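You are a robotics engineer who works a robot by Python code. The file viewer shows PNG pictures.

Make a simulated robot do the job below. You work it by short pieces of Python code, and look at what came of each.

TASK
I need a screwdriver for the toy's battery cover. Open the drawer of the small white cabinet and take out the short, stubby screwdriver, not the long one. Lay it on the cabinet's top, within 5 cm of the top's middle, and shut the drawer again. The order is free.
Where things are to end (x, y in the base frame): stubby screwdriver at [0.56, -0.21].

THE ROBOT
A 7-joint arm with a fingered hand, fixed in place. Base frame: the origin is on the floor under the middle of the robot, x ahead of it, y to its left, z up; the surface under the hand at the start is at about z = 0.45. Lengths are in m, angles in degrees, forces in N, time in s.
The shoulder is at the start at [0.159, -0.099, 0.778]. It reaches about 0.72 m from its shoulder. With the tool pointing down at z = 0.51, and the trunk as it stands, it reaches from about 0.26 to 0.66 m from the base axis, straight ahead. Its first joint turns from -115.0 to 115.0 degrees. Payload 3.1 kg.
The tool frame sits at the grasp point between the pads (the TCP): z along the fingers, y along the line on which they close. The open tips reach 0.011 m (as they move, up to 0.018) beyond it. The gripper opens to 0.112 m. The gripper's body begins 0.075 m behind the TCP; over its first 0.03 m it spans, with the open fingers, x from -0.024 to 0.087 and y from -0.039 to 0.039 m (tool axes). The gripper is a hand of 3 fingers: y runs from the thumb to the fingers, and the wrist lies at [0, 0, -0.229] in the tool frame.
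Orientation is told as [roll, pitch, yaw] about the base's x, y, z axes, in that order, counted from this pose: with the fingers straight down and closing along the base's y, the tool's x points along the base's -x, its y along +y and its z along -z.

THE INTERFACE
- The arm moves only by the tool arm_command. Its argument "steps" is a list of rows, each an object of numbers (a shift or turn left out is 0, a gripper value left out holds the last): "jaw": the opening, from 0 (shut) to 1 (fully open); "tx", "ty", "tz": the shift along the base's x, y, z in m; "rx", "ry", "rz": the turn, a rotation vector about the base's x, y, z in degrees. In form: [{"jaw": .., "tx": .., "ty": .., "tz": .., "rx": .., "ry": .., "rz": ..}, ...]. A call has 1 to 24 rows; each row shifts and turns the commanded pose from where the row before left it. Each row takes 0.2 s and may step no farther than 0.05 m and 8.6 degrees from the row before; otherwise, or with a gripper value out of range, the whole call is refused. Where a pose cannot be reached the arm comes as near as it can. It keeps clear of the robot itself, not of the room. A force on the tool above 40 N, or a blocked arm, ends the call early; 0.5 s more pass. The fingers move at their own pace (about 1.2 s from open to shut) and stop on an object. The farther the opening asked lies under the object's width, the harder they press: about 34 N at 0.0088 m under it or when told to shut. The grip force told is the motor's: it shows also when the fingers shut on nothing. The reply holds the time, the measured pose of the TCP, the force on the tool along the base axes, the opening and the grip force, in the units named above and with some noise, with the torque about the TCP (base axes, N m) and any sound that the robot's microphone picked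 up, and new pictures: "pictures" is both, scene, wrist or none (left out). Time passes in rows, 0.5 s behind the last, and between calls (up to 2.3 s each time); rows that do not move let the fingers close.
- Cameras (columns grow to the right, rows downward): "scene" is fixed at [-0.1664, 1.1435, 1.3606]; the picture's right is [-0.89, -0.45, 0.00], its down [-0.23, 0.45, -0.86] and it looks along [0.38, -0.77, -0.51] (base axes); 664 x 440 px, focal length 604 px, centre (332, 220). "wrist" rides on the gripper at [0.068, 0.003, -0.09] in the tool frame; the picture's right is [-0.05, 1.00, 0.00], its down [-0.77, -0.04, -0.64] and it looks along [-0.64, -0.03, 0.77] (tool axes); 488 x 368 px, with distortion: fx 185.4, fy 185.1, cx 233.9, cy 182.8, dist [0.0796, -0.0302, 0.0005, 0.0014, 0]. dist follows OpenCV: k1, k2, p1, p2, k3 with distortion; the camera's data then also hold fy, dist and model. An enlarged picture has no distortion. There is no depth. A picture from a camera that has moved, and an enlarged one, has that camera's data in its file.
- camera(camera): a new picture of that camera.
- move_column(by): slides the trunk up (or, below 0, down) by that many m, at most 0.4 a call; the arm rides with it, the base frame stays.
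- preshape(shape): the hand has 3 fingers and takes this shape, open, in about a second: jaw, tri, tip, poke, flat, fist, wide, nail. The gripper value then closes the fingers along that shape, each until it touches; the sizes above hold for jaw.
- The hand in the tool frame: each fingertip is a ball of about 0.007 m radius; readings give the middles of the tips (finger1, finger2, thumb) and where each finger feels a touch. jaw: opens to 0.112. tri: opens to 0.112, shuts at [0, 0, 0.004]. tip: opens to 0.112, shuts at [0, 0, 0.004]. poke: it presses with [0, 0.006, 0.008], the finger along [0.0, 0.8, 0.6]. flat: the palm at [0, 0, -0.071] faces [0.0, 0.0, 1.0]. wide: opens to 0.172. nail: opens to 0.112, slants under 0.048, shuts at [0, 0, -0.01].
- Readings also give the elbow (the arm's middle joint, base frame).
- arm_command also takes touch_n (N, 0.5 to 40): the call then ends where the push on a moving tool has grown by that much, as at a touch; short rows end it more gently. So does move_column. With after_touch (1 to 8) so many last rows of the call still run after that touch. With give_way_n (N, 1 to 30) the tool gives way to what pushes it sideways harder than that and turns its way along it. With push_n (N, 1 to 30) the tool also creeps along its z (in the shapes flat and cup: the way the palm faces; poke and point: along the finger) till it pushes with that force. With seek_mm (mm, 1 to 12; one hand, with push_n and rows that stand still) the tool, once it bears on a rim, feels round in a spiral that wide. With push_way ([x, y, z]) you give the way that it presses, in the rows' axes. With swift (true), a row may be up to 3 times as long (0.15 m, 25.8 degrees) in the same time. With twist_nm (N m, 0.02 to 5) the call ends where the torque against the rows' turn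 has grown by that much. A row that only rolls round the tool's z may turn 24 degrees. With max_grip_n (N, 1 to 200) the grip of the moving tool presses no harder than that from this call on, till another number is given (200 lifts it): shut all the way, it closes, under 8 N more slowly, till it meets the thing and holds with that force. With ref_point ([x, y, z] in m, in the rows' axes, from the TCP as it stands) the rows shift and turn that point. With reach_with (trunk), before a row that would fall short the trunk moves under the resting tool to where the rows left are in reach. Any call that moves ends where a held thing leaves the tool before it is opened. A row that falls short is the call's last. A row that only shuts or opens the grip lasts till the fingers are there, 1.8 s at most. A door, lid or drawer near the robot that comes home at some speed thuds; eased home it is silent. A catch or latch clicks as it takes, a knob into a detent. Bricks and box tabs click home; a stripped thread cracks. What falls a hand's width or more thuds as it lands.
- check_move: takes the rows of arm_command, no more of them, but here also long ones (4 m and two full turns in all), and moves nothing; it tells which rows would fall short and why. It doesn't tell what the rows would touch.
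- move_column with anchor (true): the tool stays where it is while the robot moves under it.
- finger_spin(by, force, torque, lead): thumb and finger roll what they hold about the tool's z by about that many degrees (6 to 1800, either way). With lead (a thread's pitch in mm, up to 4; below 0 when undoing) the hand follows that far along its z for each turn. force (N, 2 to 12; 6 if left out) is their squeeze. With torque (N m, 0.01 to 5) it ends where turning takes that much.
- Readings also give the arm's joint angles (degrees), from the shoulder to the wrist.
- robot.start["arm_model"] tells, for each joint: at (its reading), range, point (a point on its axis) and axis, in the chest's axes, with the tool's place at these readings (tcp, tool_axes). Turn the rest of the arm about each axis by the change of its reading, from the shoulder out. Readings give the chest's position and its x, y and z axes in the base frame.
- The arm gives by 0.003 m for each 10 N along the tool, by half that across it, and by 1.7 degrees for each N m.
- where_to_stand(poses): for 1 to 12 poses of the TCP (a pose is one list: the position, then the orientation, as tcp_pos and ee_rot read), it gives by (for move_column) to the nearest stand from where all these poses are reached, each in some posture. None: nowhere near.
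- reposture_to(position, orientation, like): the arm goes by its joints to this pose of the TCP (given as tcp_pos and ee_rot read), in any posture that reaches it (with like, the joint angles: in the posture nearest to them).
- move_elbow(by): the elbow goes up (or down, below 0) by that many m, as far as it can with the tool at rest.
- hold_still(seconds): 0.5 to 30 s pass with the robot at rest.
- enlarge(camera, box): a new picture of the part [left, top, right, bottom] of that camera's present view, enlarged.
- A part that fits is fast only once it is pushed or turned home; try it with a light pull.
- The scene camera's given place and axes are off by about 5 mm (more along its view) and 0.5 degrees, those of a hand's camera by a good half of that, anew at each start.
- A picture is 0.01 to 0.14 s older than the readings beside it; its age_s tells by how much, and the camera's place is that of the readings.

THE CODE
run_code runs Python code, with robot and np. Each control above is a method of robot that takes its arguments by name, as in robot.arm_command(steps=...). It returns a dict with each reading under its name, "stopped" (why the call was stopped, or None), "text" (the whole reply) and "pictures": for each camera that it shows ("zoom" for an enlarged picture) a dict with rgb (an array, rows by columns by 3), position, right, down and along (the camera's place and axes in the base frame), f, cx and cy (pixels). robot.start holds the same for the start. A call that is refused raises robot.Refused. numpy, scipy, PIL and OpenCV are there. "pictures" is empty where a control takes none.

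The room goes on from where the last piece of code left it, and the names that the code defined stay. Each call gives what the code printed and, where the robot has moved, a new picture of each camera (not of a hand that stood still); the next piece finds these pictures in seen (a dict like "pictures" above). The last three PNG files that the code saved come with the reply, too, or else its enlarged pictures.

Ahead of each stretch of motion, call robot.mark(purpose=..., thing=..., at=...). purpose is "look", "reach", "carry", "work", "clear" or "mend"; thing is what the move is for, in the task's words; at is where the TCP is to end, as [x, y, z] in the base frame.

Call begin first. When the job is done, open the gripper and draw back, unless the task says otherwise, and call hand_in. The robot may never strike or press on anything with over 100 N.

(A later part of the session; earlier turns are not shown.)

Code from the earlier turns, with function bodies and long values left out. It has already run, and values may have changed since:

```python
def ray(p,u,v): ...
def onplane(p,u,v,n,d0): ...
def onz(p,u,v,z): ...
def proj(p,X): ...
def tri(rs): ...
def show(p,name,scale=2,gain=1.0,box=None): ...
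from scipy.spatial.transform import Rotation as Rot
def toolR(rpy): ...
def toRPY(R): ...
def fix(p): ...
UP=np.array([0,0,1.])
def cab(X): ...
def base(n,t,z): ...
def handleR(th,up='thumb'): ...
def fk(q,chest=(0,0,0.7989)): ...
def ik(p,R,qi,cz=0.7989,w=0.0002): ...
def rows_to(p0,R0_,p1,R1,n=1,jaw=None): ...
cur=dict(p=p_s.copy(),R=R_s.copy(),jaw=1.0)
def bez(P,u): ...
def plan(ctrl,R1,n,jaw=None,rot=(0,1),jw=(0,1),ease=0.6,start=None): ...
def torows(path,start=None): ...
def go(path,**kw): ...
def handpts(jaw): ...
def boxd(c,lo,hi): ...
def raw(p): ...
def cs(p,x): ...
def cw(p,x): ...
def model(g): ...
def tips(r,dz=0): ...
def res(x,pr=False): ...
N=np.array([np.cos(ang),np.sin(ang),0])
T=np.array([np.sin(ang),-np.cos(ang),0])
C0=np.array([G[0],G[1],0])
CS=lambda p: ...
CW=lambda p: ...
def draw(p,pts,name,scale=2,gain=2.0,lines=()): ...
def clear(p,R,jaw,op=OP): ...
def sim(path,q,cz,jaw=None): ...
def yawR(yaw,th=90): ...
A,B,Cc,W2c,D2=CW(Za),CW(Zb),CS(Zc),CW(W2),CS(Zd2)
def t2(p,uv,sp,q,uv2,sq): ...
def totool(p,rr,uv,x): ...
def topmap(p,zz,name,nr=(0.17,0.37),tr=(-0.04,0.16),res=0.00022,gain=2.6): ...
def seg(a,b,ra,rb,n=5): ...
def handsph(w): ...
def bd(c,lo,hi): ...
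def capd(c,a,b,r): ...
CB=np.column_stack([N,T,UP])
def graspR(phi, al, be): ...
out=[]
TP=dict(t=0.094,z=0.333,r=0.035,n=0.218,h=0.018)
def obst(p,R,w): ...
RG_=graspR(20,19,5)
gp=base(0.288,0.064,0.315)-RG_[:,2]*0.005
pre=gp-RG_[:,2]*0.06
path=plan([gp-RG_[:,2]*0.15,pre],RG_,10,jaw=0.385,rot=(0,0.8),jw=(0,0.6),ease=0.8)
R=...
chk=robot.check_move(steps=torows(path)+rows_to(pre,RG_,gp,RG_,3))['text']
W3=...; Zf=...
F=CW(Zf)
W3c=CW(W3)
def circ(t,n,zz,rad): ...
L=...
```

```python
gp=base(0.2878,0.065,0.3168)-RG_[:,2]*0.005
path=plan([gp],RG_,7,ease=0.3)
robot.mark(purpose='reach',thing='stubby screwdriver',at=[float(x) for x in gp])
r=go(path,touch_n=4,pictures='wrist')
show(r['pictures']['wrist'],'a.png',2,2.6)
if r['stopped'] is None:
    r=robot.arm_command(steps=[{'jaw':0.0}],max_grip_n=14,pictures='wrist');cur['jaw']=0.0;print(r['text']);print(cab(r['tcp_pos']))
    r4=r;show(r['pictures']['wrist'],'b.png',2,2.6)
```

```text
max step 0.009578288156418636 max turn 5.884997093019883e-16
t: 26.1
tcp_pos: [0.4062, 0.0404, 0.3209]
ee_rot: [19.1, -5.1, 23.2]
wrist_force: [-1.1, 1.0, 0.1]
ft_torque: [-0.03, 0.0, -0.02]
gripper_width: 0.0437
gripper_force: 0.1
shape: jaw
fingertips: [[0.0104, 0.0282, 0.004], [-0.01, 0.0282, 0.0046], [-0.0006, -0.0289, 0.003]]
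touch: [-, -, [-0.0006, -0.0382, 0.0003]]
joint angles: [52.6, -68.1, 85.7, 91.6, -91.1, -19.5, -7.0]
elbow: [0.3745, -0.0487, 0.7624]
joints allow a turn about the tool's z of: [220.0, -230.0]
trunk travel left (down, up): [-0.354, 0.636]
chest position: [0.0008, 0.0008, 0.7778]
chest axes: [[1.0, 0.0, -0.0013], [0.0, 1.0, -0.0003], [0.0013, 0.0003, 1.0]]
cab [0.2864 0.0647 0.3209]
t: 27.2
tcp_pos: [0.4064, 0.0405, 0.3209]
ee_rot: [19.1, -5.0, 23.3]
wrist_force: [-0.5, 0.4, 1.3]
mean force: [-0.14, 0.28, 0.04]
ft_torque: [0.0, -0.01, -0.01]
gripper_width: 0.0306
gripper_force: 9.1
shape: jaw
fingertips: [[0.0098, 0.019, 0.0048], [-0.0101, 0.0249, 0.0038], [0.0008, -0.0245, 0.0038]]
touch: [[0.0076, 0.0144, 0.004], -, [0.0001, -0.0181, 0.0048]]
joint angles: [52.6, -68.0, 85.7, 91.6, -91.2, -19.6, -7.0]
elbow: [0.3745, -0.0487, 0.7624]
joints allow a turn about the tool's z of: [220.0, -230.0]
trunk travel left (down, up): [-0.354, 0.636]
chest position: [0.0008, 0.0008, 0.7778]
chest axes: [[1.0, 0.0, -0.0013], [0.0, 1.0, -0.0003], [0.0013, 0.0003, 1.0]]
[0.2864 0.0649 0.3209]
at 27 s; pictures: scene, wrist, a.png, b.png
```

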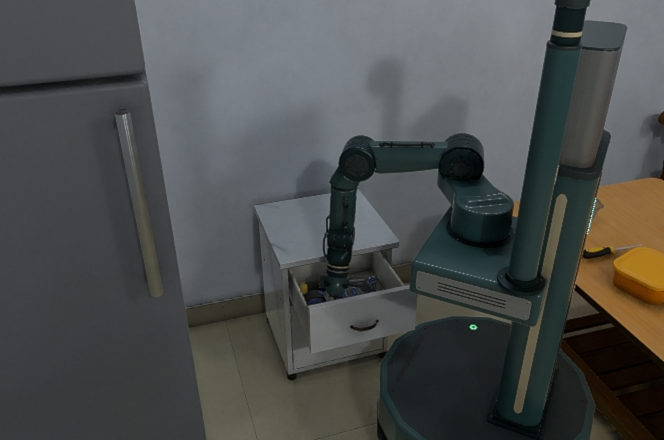

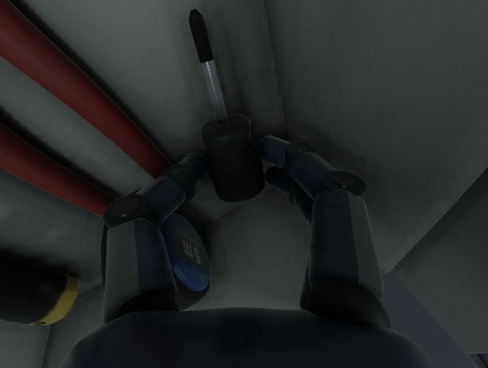

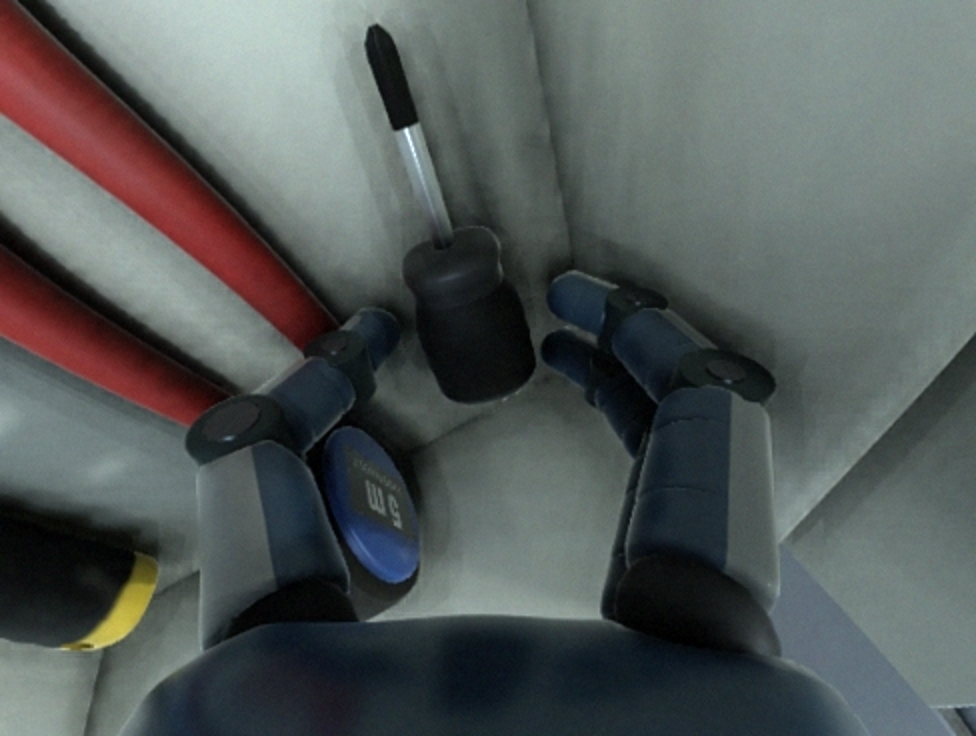

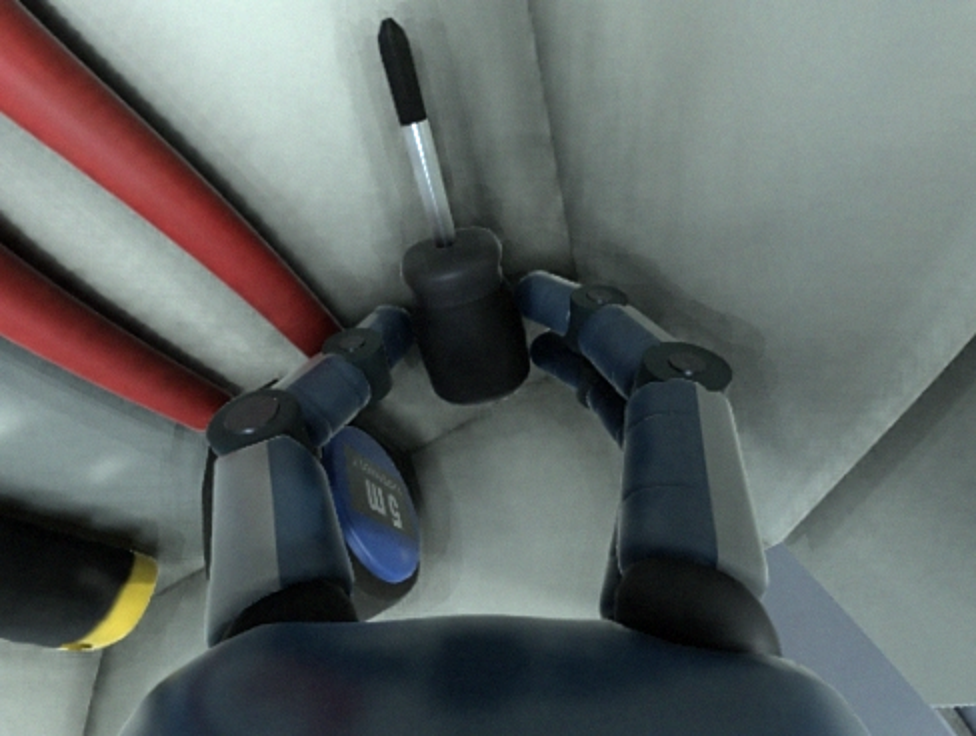

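```python
c=robot.camera(camera='wrist');print(c['text'])
Zg=robot.enlarge(camera='wrist',box=[160,80,320,220])['pictures']['zoom'];show(Zg,'a.png',2,3.2)
# screwdriver in the tool frame
Rn=toolR(r4['ee_rot']);pn=np.array(r4['tcp_pos'])
W4=CW(r4['pictures']['wrist'])
tipw=onz(W4,195,10,0.3067);rootw=onz(W4,222.5,121,0.3129)
print(cab(tipw),cab(rootw))
tip_t=Rn.T@(tipw-pn);root_t=Rn.T@(rootw-pn);ax_t=(tip_t-root_t)/np.linalg.norm(tip_t-root_t)
print(tip_t,root_t,ax_t)
```

```text
taken
[0.3025 0.0004 0.3067] [0.2936 0.0391 0.3129]
[ 0.067  -0.0109  0.0051] [ 0.0272 -0.0043  0.0045] [ 0.9866 -0.1624  0.016 ]
at 27 s; pictures: a.png
```

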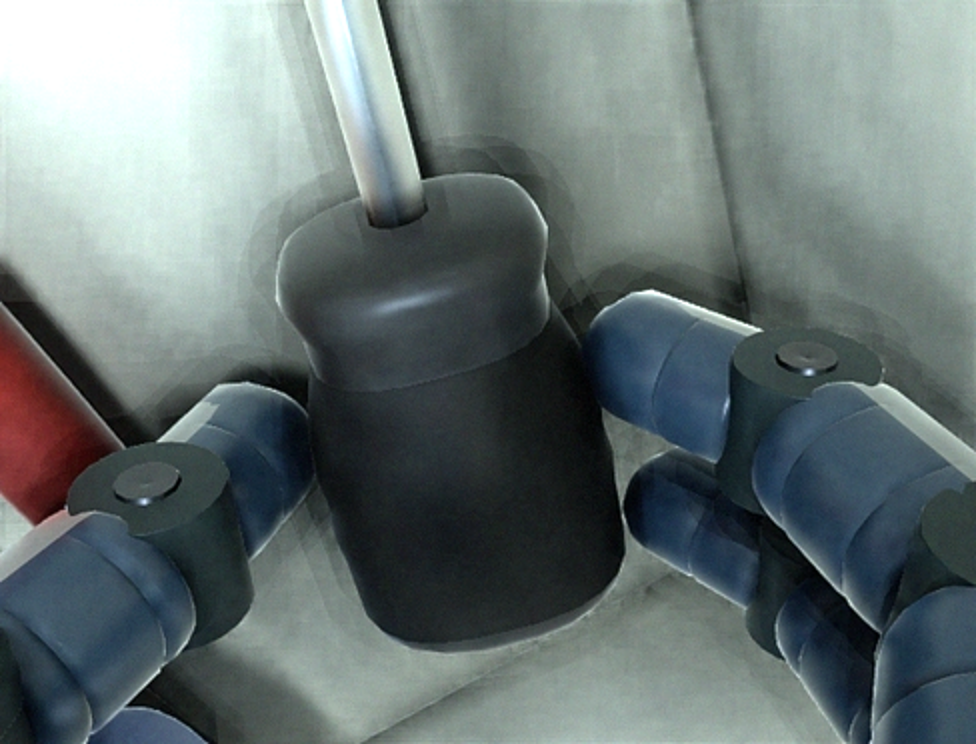

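```python
up1=cur['p']-RG_[:,2]*0.055
p1=plan([up1],RG_,6,ease=0.6)
RP=graspR(30,0,8)
print('slope',np.degrees(np.arcsin((RP@ax_t)[2])))
mid_t=np.array([0.008,-0.001,0.0045])
goal=np.array([0.56,-0.21,0.448+0.0175]);pp=goal-RP@mid_t;pp[2]=0.448+0.0175-(RP@np.array([0,0,0.0045]))[2]
above=pp+UP*0.014
st=dict(p=up1,R=RG_,jaw=0.0)
p2=plan([base(0.275,0.045,0.55),base(0.20,0.03,0.57),above+UP*0.08,above],RP,20,rot=(0.0,0.75),start=st,ease=0.7)
print(pp)
for p,R,j in p2: 
    o=obst(p,R,0.033);print(cab(p),min(o,key=o.get),min(o.values()))
chk=robot.check_move(steps=rows_to(cur['p'],RG_,up1,RG_,2)+torows(p2,st)+rows_to(above,RP,pp,RP))['text'];print(chk)
if chk.startswith('every') and min(min(obst(p,R,.033).values()) for p,R,j in p2[:-3])>0.012:
    robot.mark(purpose='carry',thing='stubby screwdriver',at=[float(x) for x in pp])
    r=go(p1,pictures='wrist');show(r['pictures']['wrist'],'a.png',2,2.6)
    if r['stopped'] is None and 0.025<r['gripper_width']<0.037 and r['gripper_force']>8:
        r=go(p2,pictures='both');r5=r;show(r['pictures']['wrist'],'b.png',2,1.6)
        Zh=robot.enlarge(camera='scene',box=[280,180,370,245])['pictures']['zoom'];show(Zh,'c.png',1.5,1.6)
```

```text
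slope -8.811921568549097
[ 0.5668 -0.2072  0.47  ]
[0.2714 0.053  0.3818] wall 0.0224
[0.2713 0.0523 0.3943] wall 0.0253
[0.2706 0.0514 0.4103] wall 0.0307
[0.2687 0.0501 0.4294] wall 0.0364
[0.2648 0.0483 0.4508] wall 0.0466
[0.2577 0.046  0.4736] top 0.0575
[0.2457 0.0429 0.4962] top 0.0599
[0.2278 0.039  0.5163] top 0.063
[0.2048 0.0347 0.5317] top 0.07
[0.1785 0.0302 0.5417] top 0.0796
[0.1509 0.0259 0.5471] top 0.0856
[0.1232 0.0217 0.5487] top 0.0878
[0.0963 0.0179 0.5472] top 0.0865
[0.0711 0.0143 0.5431] top 0.082
[0.0482 0.0112 0.5364] top 0.0751
[0.0284 0.0086 0.5275] top 0.0661
[0.013  0.0066 0.5164] top 0.055
[0.0029 0.0053 0.504 ] top 0.0427
[-0.0016  0.0047  0.4924] top 0.0311
[-0.0025  0.0046  0.484 ] top 0.0226
max step 0.02849632156950358 max turn 1.967322478476712
would fall short: row 15, 16, 17, 19 (row 15: joint 5 at its end (1 is at the shoulder); short by 0.018 m and 1.0 degrees; another posture of the arm reaches the last pose; with reach_with the robot looks for a place from which the rows are in reach)
fingertips at the last pose, as now bent (base frame): [[0.552, -0.191, 0.464], [0.57, -0.18, 0.467], [0.573, -0.23, 0.466]]
at 27 s; pictures: scene, wrist
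```

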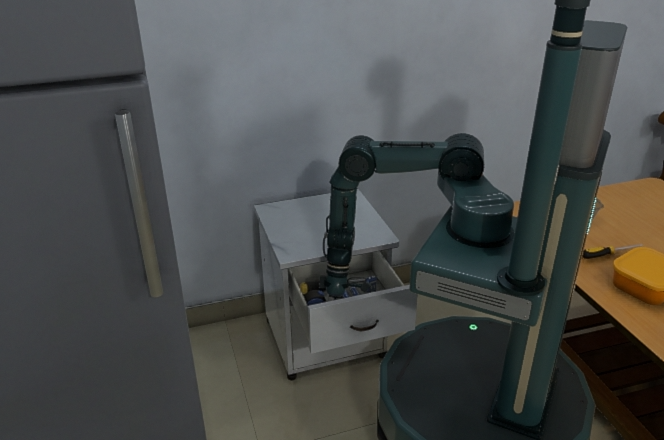

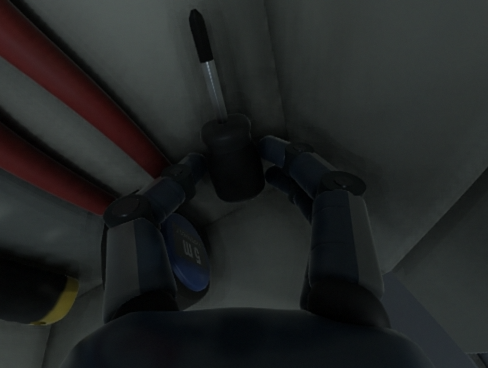

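```python
opts={}
for phi,al,rot in [(20,-8,(0.05,0.45)),(20,-12,(0.05,0.5)),(30,-8,(0.05,0.45)),(10,-10,(0.05,0.45)),(20,-6,(0.05,0.4)),(20,15,(0,0.75))]:
    RP=graspR(phi,al,8)
    pp=goal-RP@mid_t;pp[2]=0.448+0.0175-(RP@np.array([0,0,0.0045]))[2];above=pp+UP*0.014
    p2=plan([base(0.275,0.045,0.55),base(0.20,0.03,0.57),above+UP*0.08,above],RP,20,rot=rot,start=st,ease=0.7)
    chk=robot.check_move(steps=rows_to(cur['p'],RG_,up1,RG_,2)+torows(p2,st)+rows_to(above,RP,pp,RP))['text']
    print(phi,al,rot,'slope',np.degrees(np.arcsin((RP@ax_t)[2])),chk.split('\n')[0],min(min(obst(p,R,.033).values()) for p,R,j in p2[:-3]))
    opts[(phi,al)]=(RP,pp,above,p2)
    q=np.array(r4['joint angles']);L=[]
    for p,R,j in p1+p2:
        q,_,_=ik(p,R,q,0.7778);L.append((int(q[4]),int(q[5])))
    print(L[5::2])
```

```text
max step 0.028376667695118773 max turn 4.509495422336658
20 -8 (0.05, 0.45) slope -7.417914032781895 every row is in reach 0.0226
[(-97, -19), (-97, -18), (-95, -10), (-94, -1), (-93, 4), (-42, 5), (-13, 13), (-6, 18), (-2, 22), (-1, 23), (-1, 22)]
max step 0.028355214261245987 max turn 4.656240860255136
20 -12 (0.05, 0.5) slope -6.666445511606721 every row is in reach 0.0226
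[(-97, -19), (-97, -18), (-95, -11), (-95, -1), (-92, 5), (-80, 8), (-38, 10), (-21, 14), (-14, 17), (-12, 17), (-12, 16)]
max step 0.028454171576135893 max turn 4.816617284474548
30 -8 (0.05, 0.45) slope -7.417914032781896 every row is in reach 0.0226
[(-97, -19), (-97, -17), (-93, -10), (-91, 0), (-86, 6), (-45, 8), (-19, 14), (-11, 19), (-7, 22), (-6, 23), (-6, 22)]
max step 0.02828881822333569 max turn 5.097737994760682
10 -10 (0.05, 0.45) slope -7.046341775145654 every row is in reach 0.0226
[(-97, -19), (-97, -18), (-96, -10), (-97, -1), (-96, 5), (-81, 3), (-14, 10), (-5, 16), (-1, 19), (0, 20), (0, 19)]
max step 0.028387603837828734 max turn 4.829779824430012
20 -6 (0.05, 0.4) slope -7.780704092141036 every row is in reach 0.0226
[(-97, -19), (-97, -17), (-94, -9), (-93, 0), (-91, 4), (-19, 7), (-5, 15), (0, 21), (0, 25), (1, 26), (2, 25)]
max step 0.028507024711749984 max turn 0.44944861533562286
20 15 (0, 0.75) slope -10.952272978377676 every row is in reach 0.0226
[(-97, -19), (-98, -19), (-102, -19), (-113, -20), (-132, -24), (-146, -33), (-153, -41), (-157, -48), (-160, -55), (-161, -60), (-161, -60)]
at 27 s; pictures: scene, wrist
```

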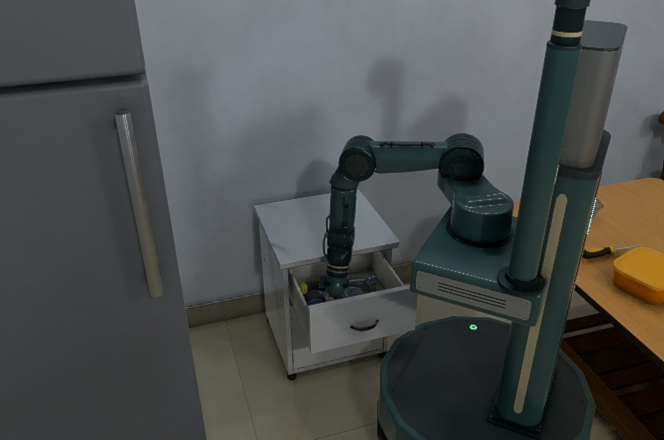

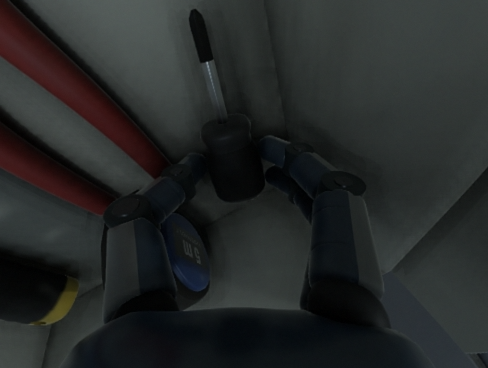

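```python
RP,pp,above,p2=opts[(30,-8)]
robot.mark(purpose='carry',thing='stubby screwdriver',at=[float(x) for x in pp])
r=go(p1,pictures='wrist');show(r['pictures']['wrist'],'a.png',2,2.6)
if r['stopped'] is None and 0.025<r['gripper_width']<0.037 and r['gripper_force']>8:
    r=go(p2,pictures='both');r5=r;show(r['pictures']['wrist'],'b.png',2,1.6)
    Zh=robot.enlarge(camera='scene',box=[280,180,370,245])['pictures']['zoom'];show(Zh,'c.png',1.5,1.6)
```

```text
max step 0.01161111111111111 max turn 0.0
t: 28.8
tcp_pos: [0.408, 0.0225, 0.3741]
ee_rot: [19.0, -4.6, 23.1]
wrist_force: [0.9, 0.5, -0.3]
ft_torque: [0.04, -0.04, -0.04]
gripper_width: 0.0288
gripper_force: 13.8
shape: jaw
fingertips: [[0.0103, 0.0177, 0.0044], [-0.0107, 0.0224, 0.0043], [0.0004, -0.0225, 0.0036]]
touch: [[0.0082, 0.014, 0.0035], [-0.0105, 0.0186, 0.004], [0.0001, -0.0167, 0.0039]]
joint angles: [52.3, -64.0, 72.8, 104.1, -96.8, -19.7, -5.0]
elbow: [0.3745, -0.0652, 0.8133]
joints allow a turn about the tool's z of: [220.0, -220.0]
trunk travel left (down, up): [-0.362, 0.628]
chest position: [0.0009, 0.0007, 0.7778]
chest axes: [[1.0, 0.0, -0.0015], [0.0, 1.0, -0.0002], [0.0015, 0.0002, 1.0]]
cab [0.2725 0.0534 0.3741]
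max step 0.028454171576135893 max turn 4.816617284474548
t: 33.9
tcp_pos: [0.567, -0.2064, 0.4844]
ee_rot: [-8.2, -8.2, 15.9]
wrist_force: [0.5, 0.1, -0.3]
ft_torque: [0.0, -0.04, -0.01]
gripper_width: 0.0285
gripper_force: 14.0
shape: jaw
fingertips: [[0.0103, 0.0177, 0.0044], [-0.0107, 0.0224, 0.0043], [-0.0003, -0.0211, 0.003]]
touch: [[0.0076, 0.0148, 0.0043], [-0.0107, 0.0196, 0.0039], [0.0004, -0.0177, 0.0043]]
joint angles: [30.8, -12.8, 55.5, 92.1, -6.4, 21.2, -117.6]
elbow: [0.3837, -0.1382, 0.8839]
joints allow a turn about the tool's z of: [310.0, -60.0]
trunk travel left (down, up): [-0.354, 0.636]
chest position: [0.001, -0.0001, 0.7781]
chest axes: [[1.0, 0.0, -0.0019], [0.0, 1.0, 0.0002], [0.0019, -0.0002, 1.0]]
cab [-0.0021  0.0053  0.4844]
at 34 s; pictures: scene, wrist, a.png, b.png, c.png
```

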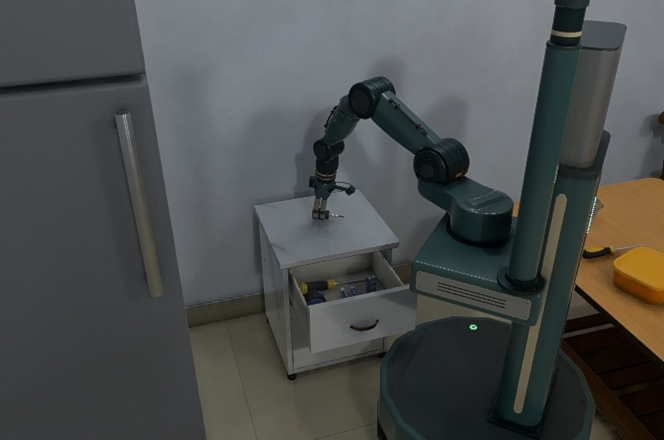

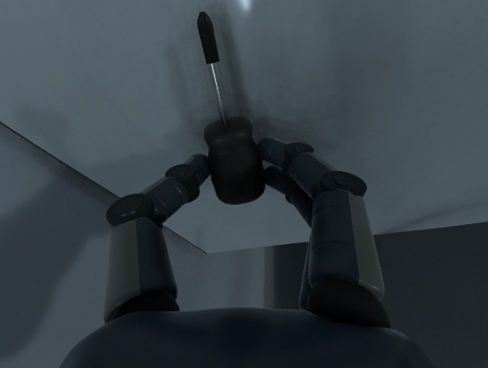

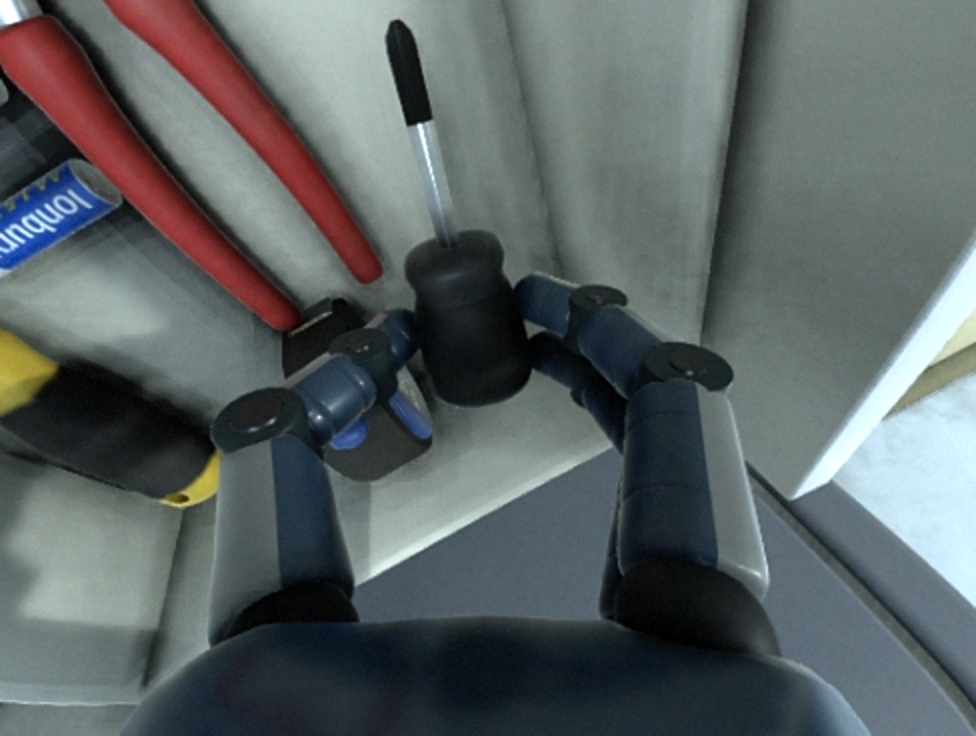

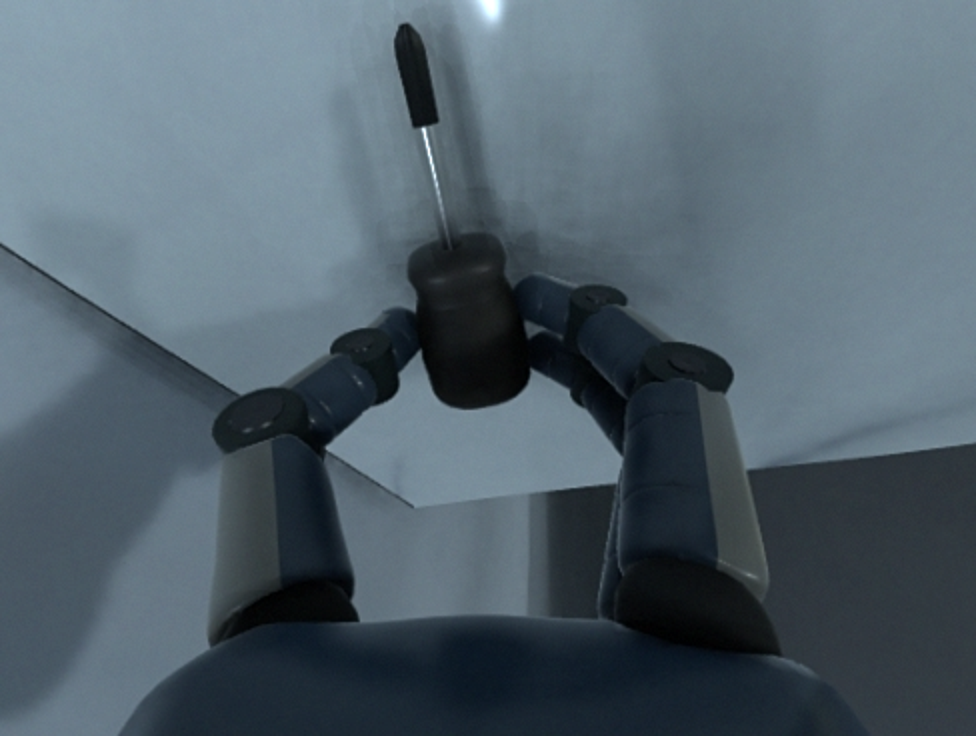

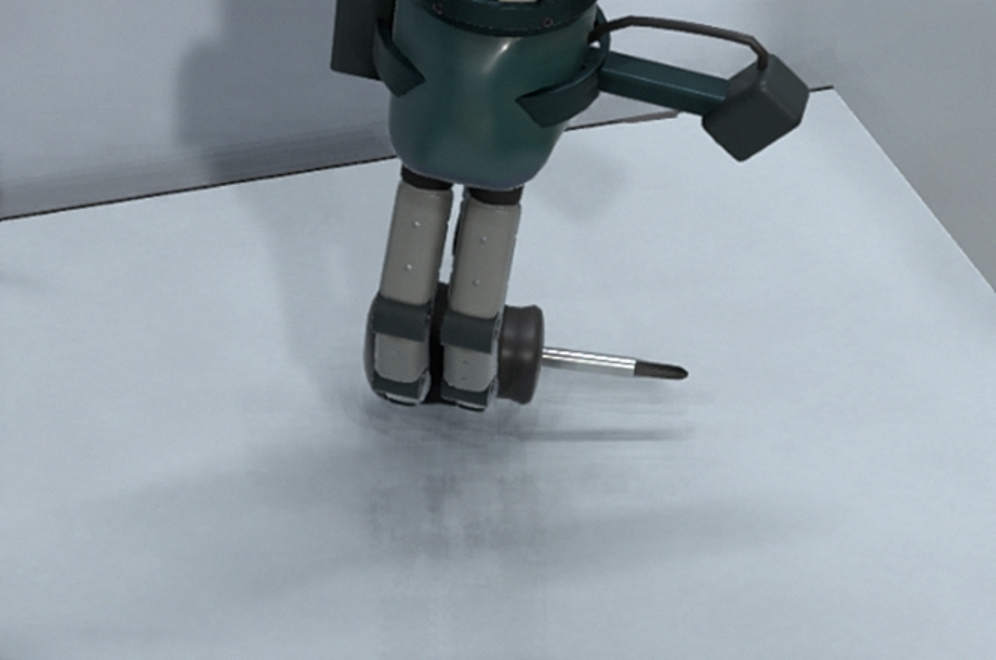

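```python
robot.mark(purpose='carry',thing='stubby screwdriver',at=[float(x) for x in pp])
path=plan([pp-UP*0.005],RP,7,ease=0.0)
r=go(path,touch_n=2)
if r['stopped'] is not None or r['tcp_pos'][2]<0.468:
    robot.mark(purpose='clear',thing='stubby screwdriver',at=[float(x) for x in r['tcp_pos']])
    r=robot.arm_command(steps=[{'jaw':0.48}],pictures='wrist');cur['jaw']=0.48;print(r['text'])
    show(r['pictures']['wrist'],'a.png',2,1.6)
Zh=robot.enlarge(camera='scene',box=[280,180,370,245])['pictures']['zoom'];show(Zh,'c.png',1.5,1.6)
```

```text
max step 0.0027142857142857246 max turn 3.607304565196075e-15
t: 35.7
tcp_pos: [0.5659, -0.2066, 0.4721]
ee_rot: [-8.2, -8.2, 15.9]
wrist_force: [0.4, -0.2, -0.4]
ft_torque: [-0.01, -0.03, -0.03]
gripper_width: 0.0286
gripper_force: 13.7
shape: jaw
fingertips: [[0.0103, 0.0177, 0.0044], [-0.0107, 0.0224, 0.0043], [-0.0003, -0.0211, 0.003]]
touch: [[0.0088, 0.0136, 0.0032], [-0.0101, 0.0175, 0.0025], [-0.0003, -0.0171, 0.0033]]
joint angles: [30.6, -12.7, 57.6, 91.5, -6.9, 19.6, -117.1]
elbow: [0.3882, -0.1383, 0.877]
joints allow a turn about the tool's z of: [310.0, -60.0]
trunk travel left (down, up): [-0.354, 0.636]
chest position: [0.001, -0.0, 0.778]
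chest axes: [[1.0, 0.0, -0.0019], [0.0, 1.0, 0.0002], [0.0019, -0.0002, 1.0]]
stopped in row 6: the force on the tool changed by as much as was asked; the commanded pose now lies on the row's line, as far along as the tool got
cab [-0.0014  0.0044  0.4721]
t: 36.9
tcp_pos: [0.5657, -0.2065, 0.4722]
ee_rot: [-8.2, -8.1, 15.9]
wrist_force: [-0.2, -0.6, 0.1]
mean force: [0.16, 0.17, 0.35]
ft_torque: [0.01, 0.06, -0.01]
gripper_width: 0.0527
gripper_force: 0.0
shape: jaw
fingertips: [[0.0102, 0.0324, 0.0039], [-0.0098, 0.0328, 0.003], [-0.0003, -0.0341, 0.0045]]
joint angles: [30.6, -12.7, 57.6, 91.6, -6.9, 19.7, -117.0]
elbow: [0.3885, -0.1374, 0.8787]
joints allow a turn about the tool's z of: [310.0, -60.0]
trunk travel left (down, up): [-0.354, 0.636]
chest position: [0.001, -0.0, 0.7781]
chest axes: [[1.0, 0.0, -0.0019], [0.0, 1.0, 0.0002], [0.0019, -0.0002, 1.0]]
at 37 s; pictures: scene, wrist, a.png, c.png
```

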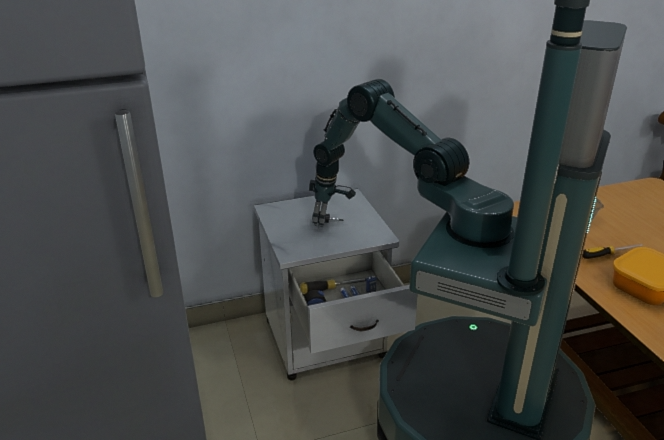

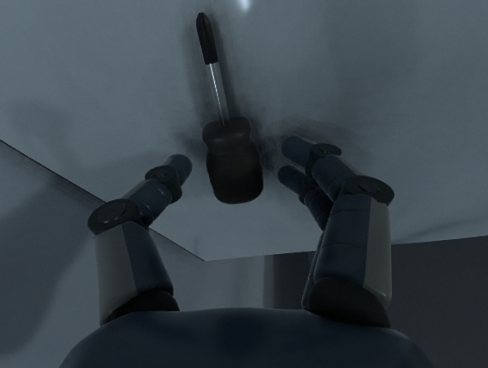

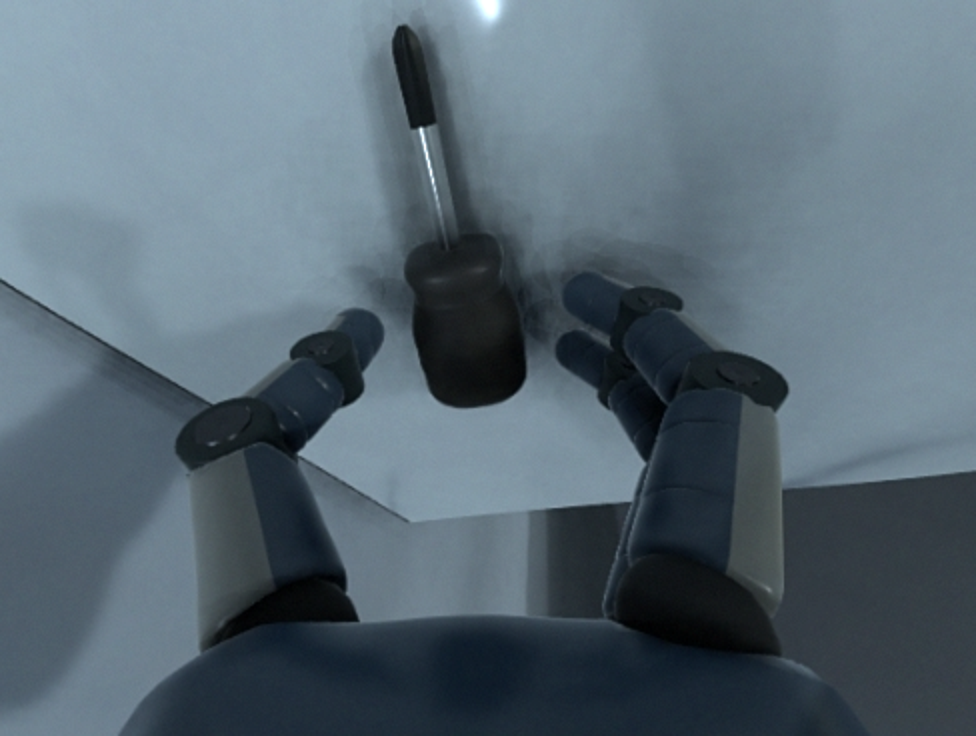

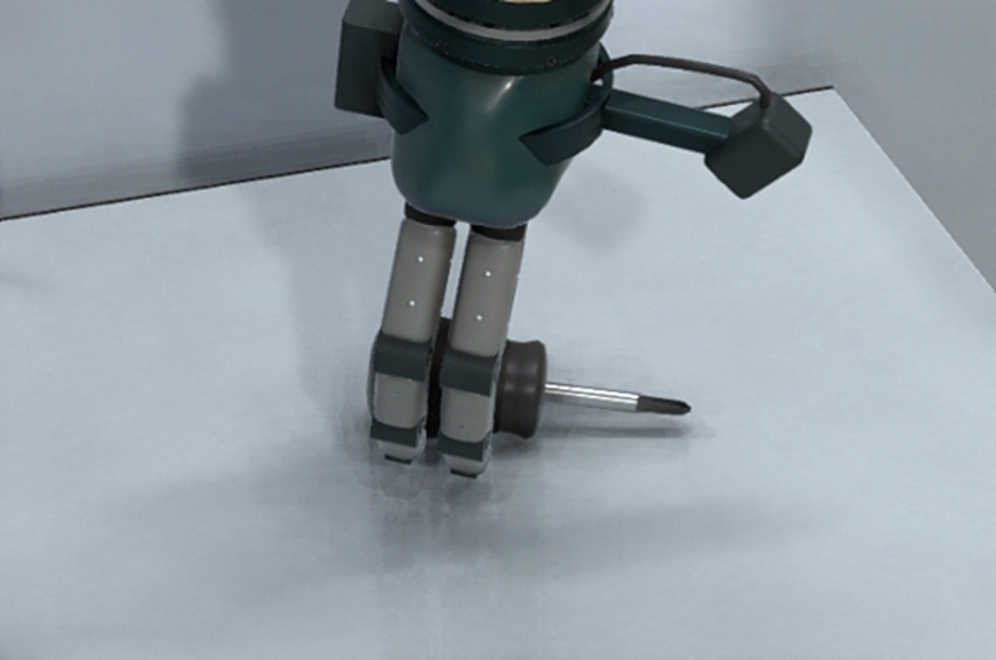

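```python
OP=0.208
RH=handleR(12)
def clr2(p,R,w):
    P,rad=handsph(w);c=(p+P@R.T-C0)@CB
    d=np.minimum.reduce([bd(c,[.1,-.145,.28],[.3535,.145,.428]),bd(c,[-.17,-.173,.43],[.171,.173,.45]),bd(c,[.35,-.04,.339],[.377,.04,.351])])
    return round(float((d-rad).min()),4)
endp=base(0.395,0,0.346)
opts={}
for nm,ctrl,rot in [
 ('a',[cur['p']-cur['R'][:,2]*0.14,base(0.15,0.02,0.55),base(0.40,0.14,0.56),base(0.50,0.08,0.50),base(0.47,0,0.34),endp],(0.1,0.85)),
 ('b',[cur['p']-cur['R'][:,2]*0.14,base(0.15,0.02,0.55),base(0.42,0.18,0.54),base(0.50,0.10,0.50),base(0.47,0,0.34),endp],(0.1,0.8)),
 ('c',[cur['p']-cur['R'][:,2]*0.14,base(0.15,0.02,0.55),base(0.40,0.10,0.54),base(0.49,0.06,0.50),base(0.47,0,0.34),endp],(0.08,0.75))]:
    path=plan(ctrl,RH,24,jaw=0.3,rot=rot,jw=(0.3,0.7),ease=0.6);opts[nm]=path
    print(nm,robot.check_move(steps=torows(path))['text'].split('\n')[0],[clr2(p,R,j*.112) for p,R,j in path])
for p,R,j in opts['a']:print(cab(p))
```

```text
max step 0.035659524691667194 max turn 5.2869807486505
a every row is in reach [0.0166, 0.0323, 0.049, 0.0634, 0.0732, 0.0782, 0.0795, 0.0783, 0.0811, 0.0918, 0.0857, 0.0775, 0.0675, 0.0553, 0.0504, 0.0569, 0.07, 0.0734, 0.0713, 0.0611, 0.0514, 0.0366, 0.0208, 0.0121]
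max step 0.03621791346395253 max turn 5.659503222845888
b every row is in reach [0.0168, 0.0328, 0.0494, 0.0634, 0.0723, 0.0762, 0.0764, 0.0743, 0.0772, 0.0868, 0.0799, 0.0716, 0.0617, 0.05, 0.0477, 0.0577, 0.073, 0.0766, 0.0707, 0.0613, 0.0516, 0.0367, 0.021, 0.0121]
max step 0.034686307348235225 max turn 5.904277873778502
c every row is in reach [0.0163, 0.0315, 0.0471, 0.0608, 0.07, 0.0743, 0.0746, 0.0726, 0.073, 0.0825, 0.0787, 0.0708, 0.0613, 0.0493, 0.0412, 0.0465, 0.0608, 0.0715, 0.0682, 0.0595, 0.0506, 0.0361, 0.0206, 0.0121]
[0.0016 0.0037 0.4847]
[0.0073 0.0033 0.5005]
[0.0178 0.0038 0.5177]
[0.0346 0.0061 0.5335]
[0.0575 0.0105 0.545 ]
[0.0843 0.0166 0.552 ]
[0.1138 0.0239 0.5554]
[0.145  0.0317 0.5561]
[0.1776 0.0397 0.5545]
[0.2112 0.0475 0.551 ]
[0.2453 0.0547 0.5456]
[0.2797 0.0608 0.5382]
[0.3137 0.0654 0.5285]
[0.3467 0.068  0.5162]
[0.3776 0.0678 0.5008]
[0.4051 0.0643 0.4818]
[0.4269 0.0572 0.4593]
[0.4409 0.0469 0.4344]
[0.4463 0.0348 0.4093]
[0.4439 0.0229 0.3863]
[0.4354 0.0127 0.3673]
[0.4225 0.0051 0.3539]
[0.4078 0.001  0.347 ]
[0.395 0.    0.346]
at 37 s; pictures: scene, wrist
```

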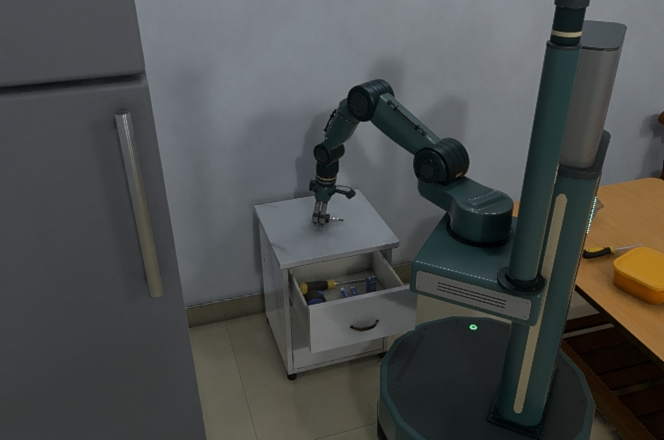

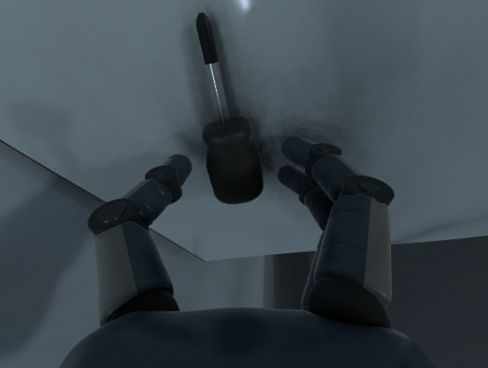

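```python
path=opts['a']
robot.mark(purpose='reach',thing='drawer',at=[float(x) for x in endp])
r=go(path,pictures='both')
Zi=robot.enlarge(camera='scene',box=[270,190,420,345])['pictures']['zoom'];show(Zi,'a.png',1.5,1.6)
Zj=robot.enlarge(camera='wrist',box=[160,60,320,220])['pictures']['zoom']
draw(CW(Zj),[(base(0.374,0,0.3448+d),'yellow') for d in(-.006,.006)]+[(base(0.3535,t,0.3448),'red') for t in(-.036,.036)],'b.png',2,2.6)
print(robot.check_move(steps=rows_to(endp,RH,base(0.15,0,0.346),RH,12))['text'])
```

```text
max step 0.035659524691667194 max turn 5.2869807486505
t: 42.5
tcp_pos: [0.283, 0.0719, 0.3475]
ee_rot: [-78.0, -0.1, 44.5]
wrist_force: [-0.2, -0.2, 0.2]
ft_torque: [0.01, -0.02, 0.03]
gripper_width: 0.034
gripper_force: 0.0
shape: jaw
fingertips: [[0.0104, 0.0233, 0.0039], [-0.0103, 0.0232, 0.005], [0.0, -0.0252, 0.0043]]
joint angles: [-37.2, -70.2, 121.0, 75.3, -29.9, 63.5, 8.5]
elbow: [0.1152, 0.2621, 0.6224]
joints allow a turn about the tool's z of: [80.0, -190.0]
trunk travel left (down, up): [-0.362, 0.628]
chest position: [-0.0006, 0.0019, 0.7727]
chest axes: [[1.0, 0.0, -0.0001], [0.0, 1.0, -0.0028], [0.0001, 0.0028, 1.0]]
cab [ 0.3955 -0.0007  0.3475]
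every row is in reach
fingertips at the last pose, as now bent (base frame): [[0.449, -0.108, 0.323], [0.463, -0.094, 0.323], [0.463, -0.108, 0.37]]
at 43 s; pictures: scene, wrist, a.png, b.png
```

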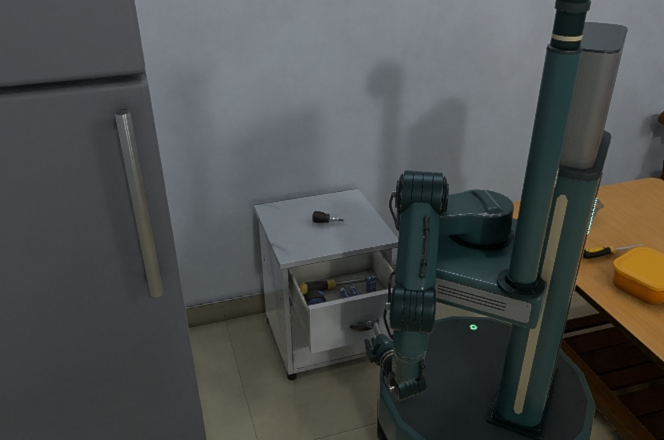

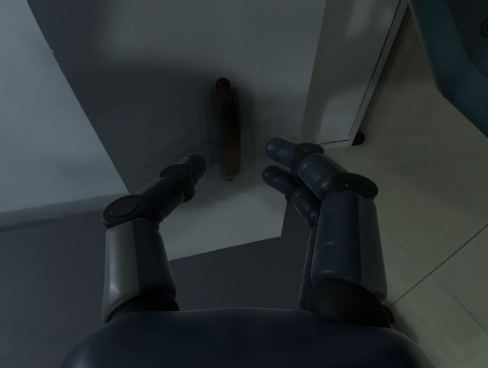

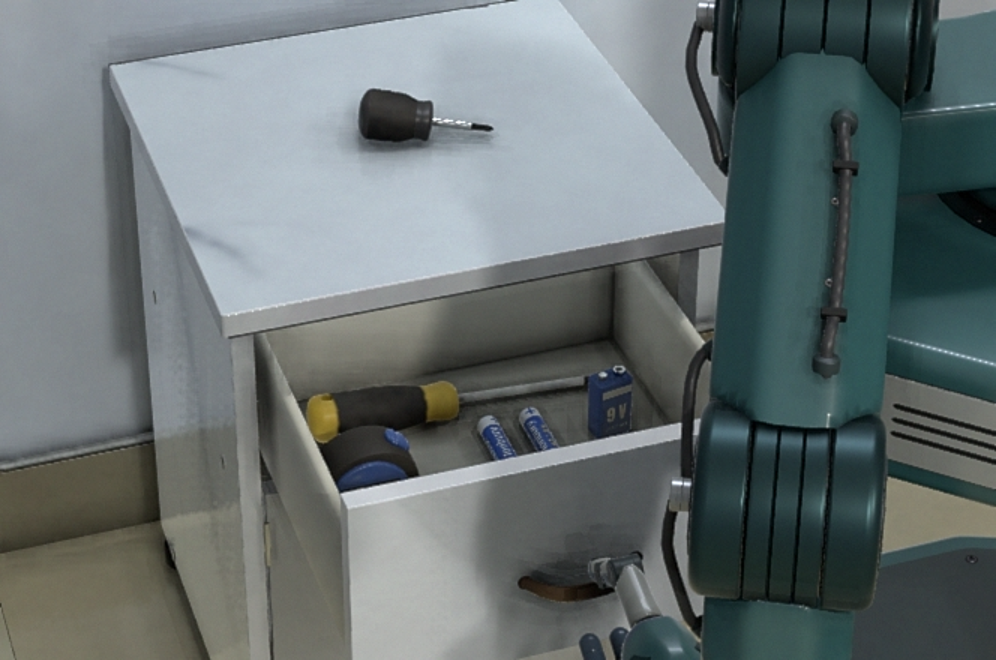

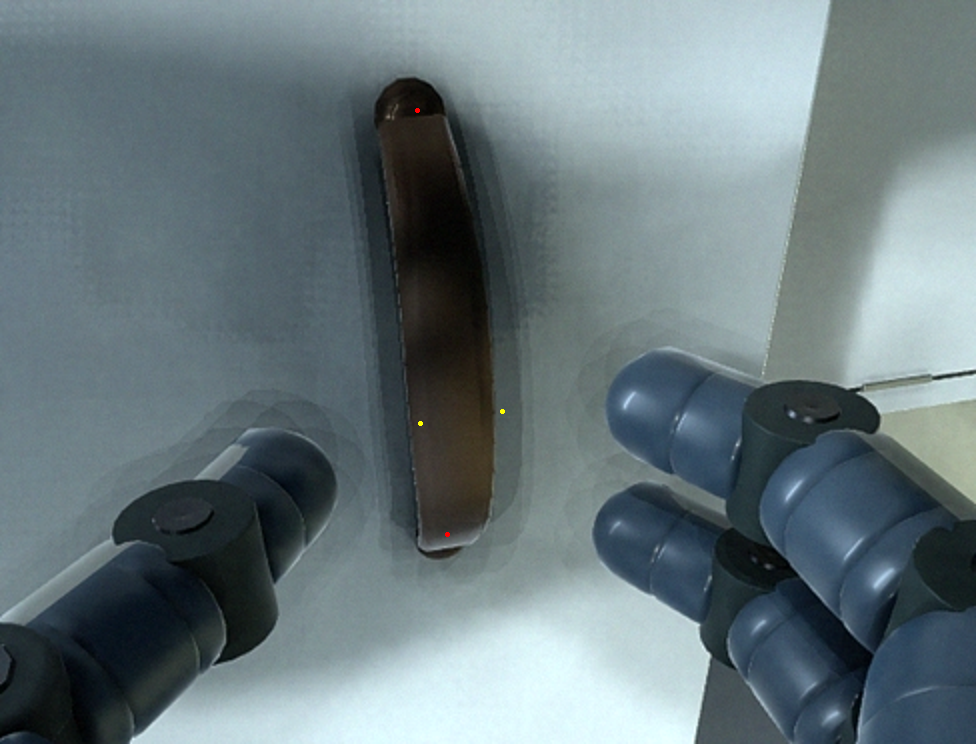

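```python
ns=[0.385,0.376,0.369,0.361,0.350,0.336,0.320,0.303,0.286,0.269,0.252,0.236,0.221,0.208,0.197,0.189,0.183]
path=[(base(n,0,0.346),RH,None) for n in ns]
robot.mark(purpose='work',thing='drawer',at=[float(x) for x in base(0.161,0,0.346)])
r=go(path)
if r['stopped'] is None and np.linalg.norm(r['wrist_force'])<12:
    path=[(base(n,0,0.346),RH,None) for n in np.linspace(0.179,0.151,8)]
    r=go(path,touch_n=7,pictures='both')
Zi=robot.enlarge(camera='scene',box=[270,240,350,310])['pictures']['zoom'];show(Zi,'a.png',1.5,1.7)
Zj=robot.camera(camera='wrist')['pictures']['wrist'];show(Zj,'b.png',2,2.4)
```

```text
max step 0.01700000000000005 max turn 1.5492177925829197e-14
t: 46.4
tcp_pos: [0.4323, -0.0785, 0.347]
ee_rot: [-78.1, -0.1, 44.5]
wrist_force: [-1.0, 1.2, -0.1]
ft_torque: [-0.05, -0.06, 0.01]
gripper_width: 0.0344
gripper_force: 0.0
shape: jaw
fingertips: [[0.0104, 0.0233, 0.0039], [-0.0103, 0.0232, 0.005], [0.0, -0.0252, 0.0043]]
touch: [-, -, [-0.0029, -0.0281, 0.0121]]
joint angles: [7.1, -59.1, 125.0, 75.7, -87.2, 76.1, 21.3]
elbow: [0.3059, 0.1189, 0.62]
joints allow a turn about the tool's z of: [180.0, -190.0]
trunk travel left (down, up): [-0.358, 0.632]
chest position: [0.001, 0.0016, 0.7805]
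chest axes: [[1.0, 0.0, -0.0011], [0.0, 1.0, -0.0016], [0.0011, 0.0016, 1.0]]
cab [ 0.1836 -0.0004  0.347 ]
max step 0.004000000000000012 max turn 0.0
t: 48.3
tcp_pos: [0.4482, -0.0923, 0.3459]
ee_rot: [-78.0, -0.1, 44.5]
wrist_force: [-0.3, 1.8, 0.0]
ft_torque: [0.01, -0.01, -0.01]
gripper_width: 0.0343
gripper_force: 0.2
shape: jaw
fingertips: [[0.0104, 0.0233, 0.0039], [-0.0103, 0.0232, 0.005], [-0.0004, -0.0241, 0.0031]]
touch: [-, -, [-0.0039, -0.0267, 0.0122]]
joint angles: [12.0, -57.6, 124.5, 74.3, -92.9, 78.3, 19.4]
elbow: [0.3203, 0.0949, 0.6206]
joints allow a turn about the tool's z of: [190.0, -190.0]
trunk travel left (down, up): [-0.358, 0.632]
chest position: [0.0011, 0.0015, 0.7805]
chest axes: [[1.0, 0.0, -0.0012], [0.0, 1.0, -0.0014], [0.0012, 0.0014, 1.0]]
heard: thud
stopped in row 7: the force on the tool changed by as much as was asked; the commanded pose now lies on the row's line, as far along as the tool got
cab [0.1626 0.0012 0.3459]
at 48 s; pictures: scene, wrist, a.png, b.png
```

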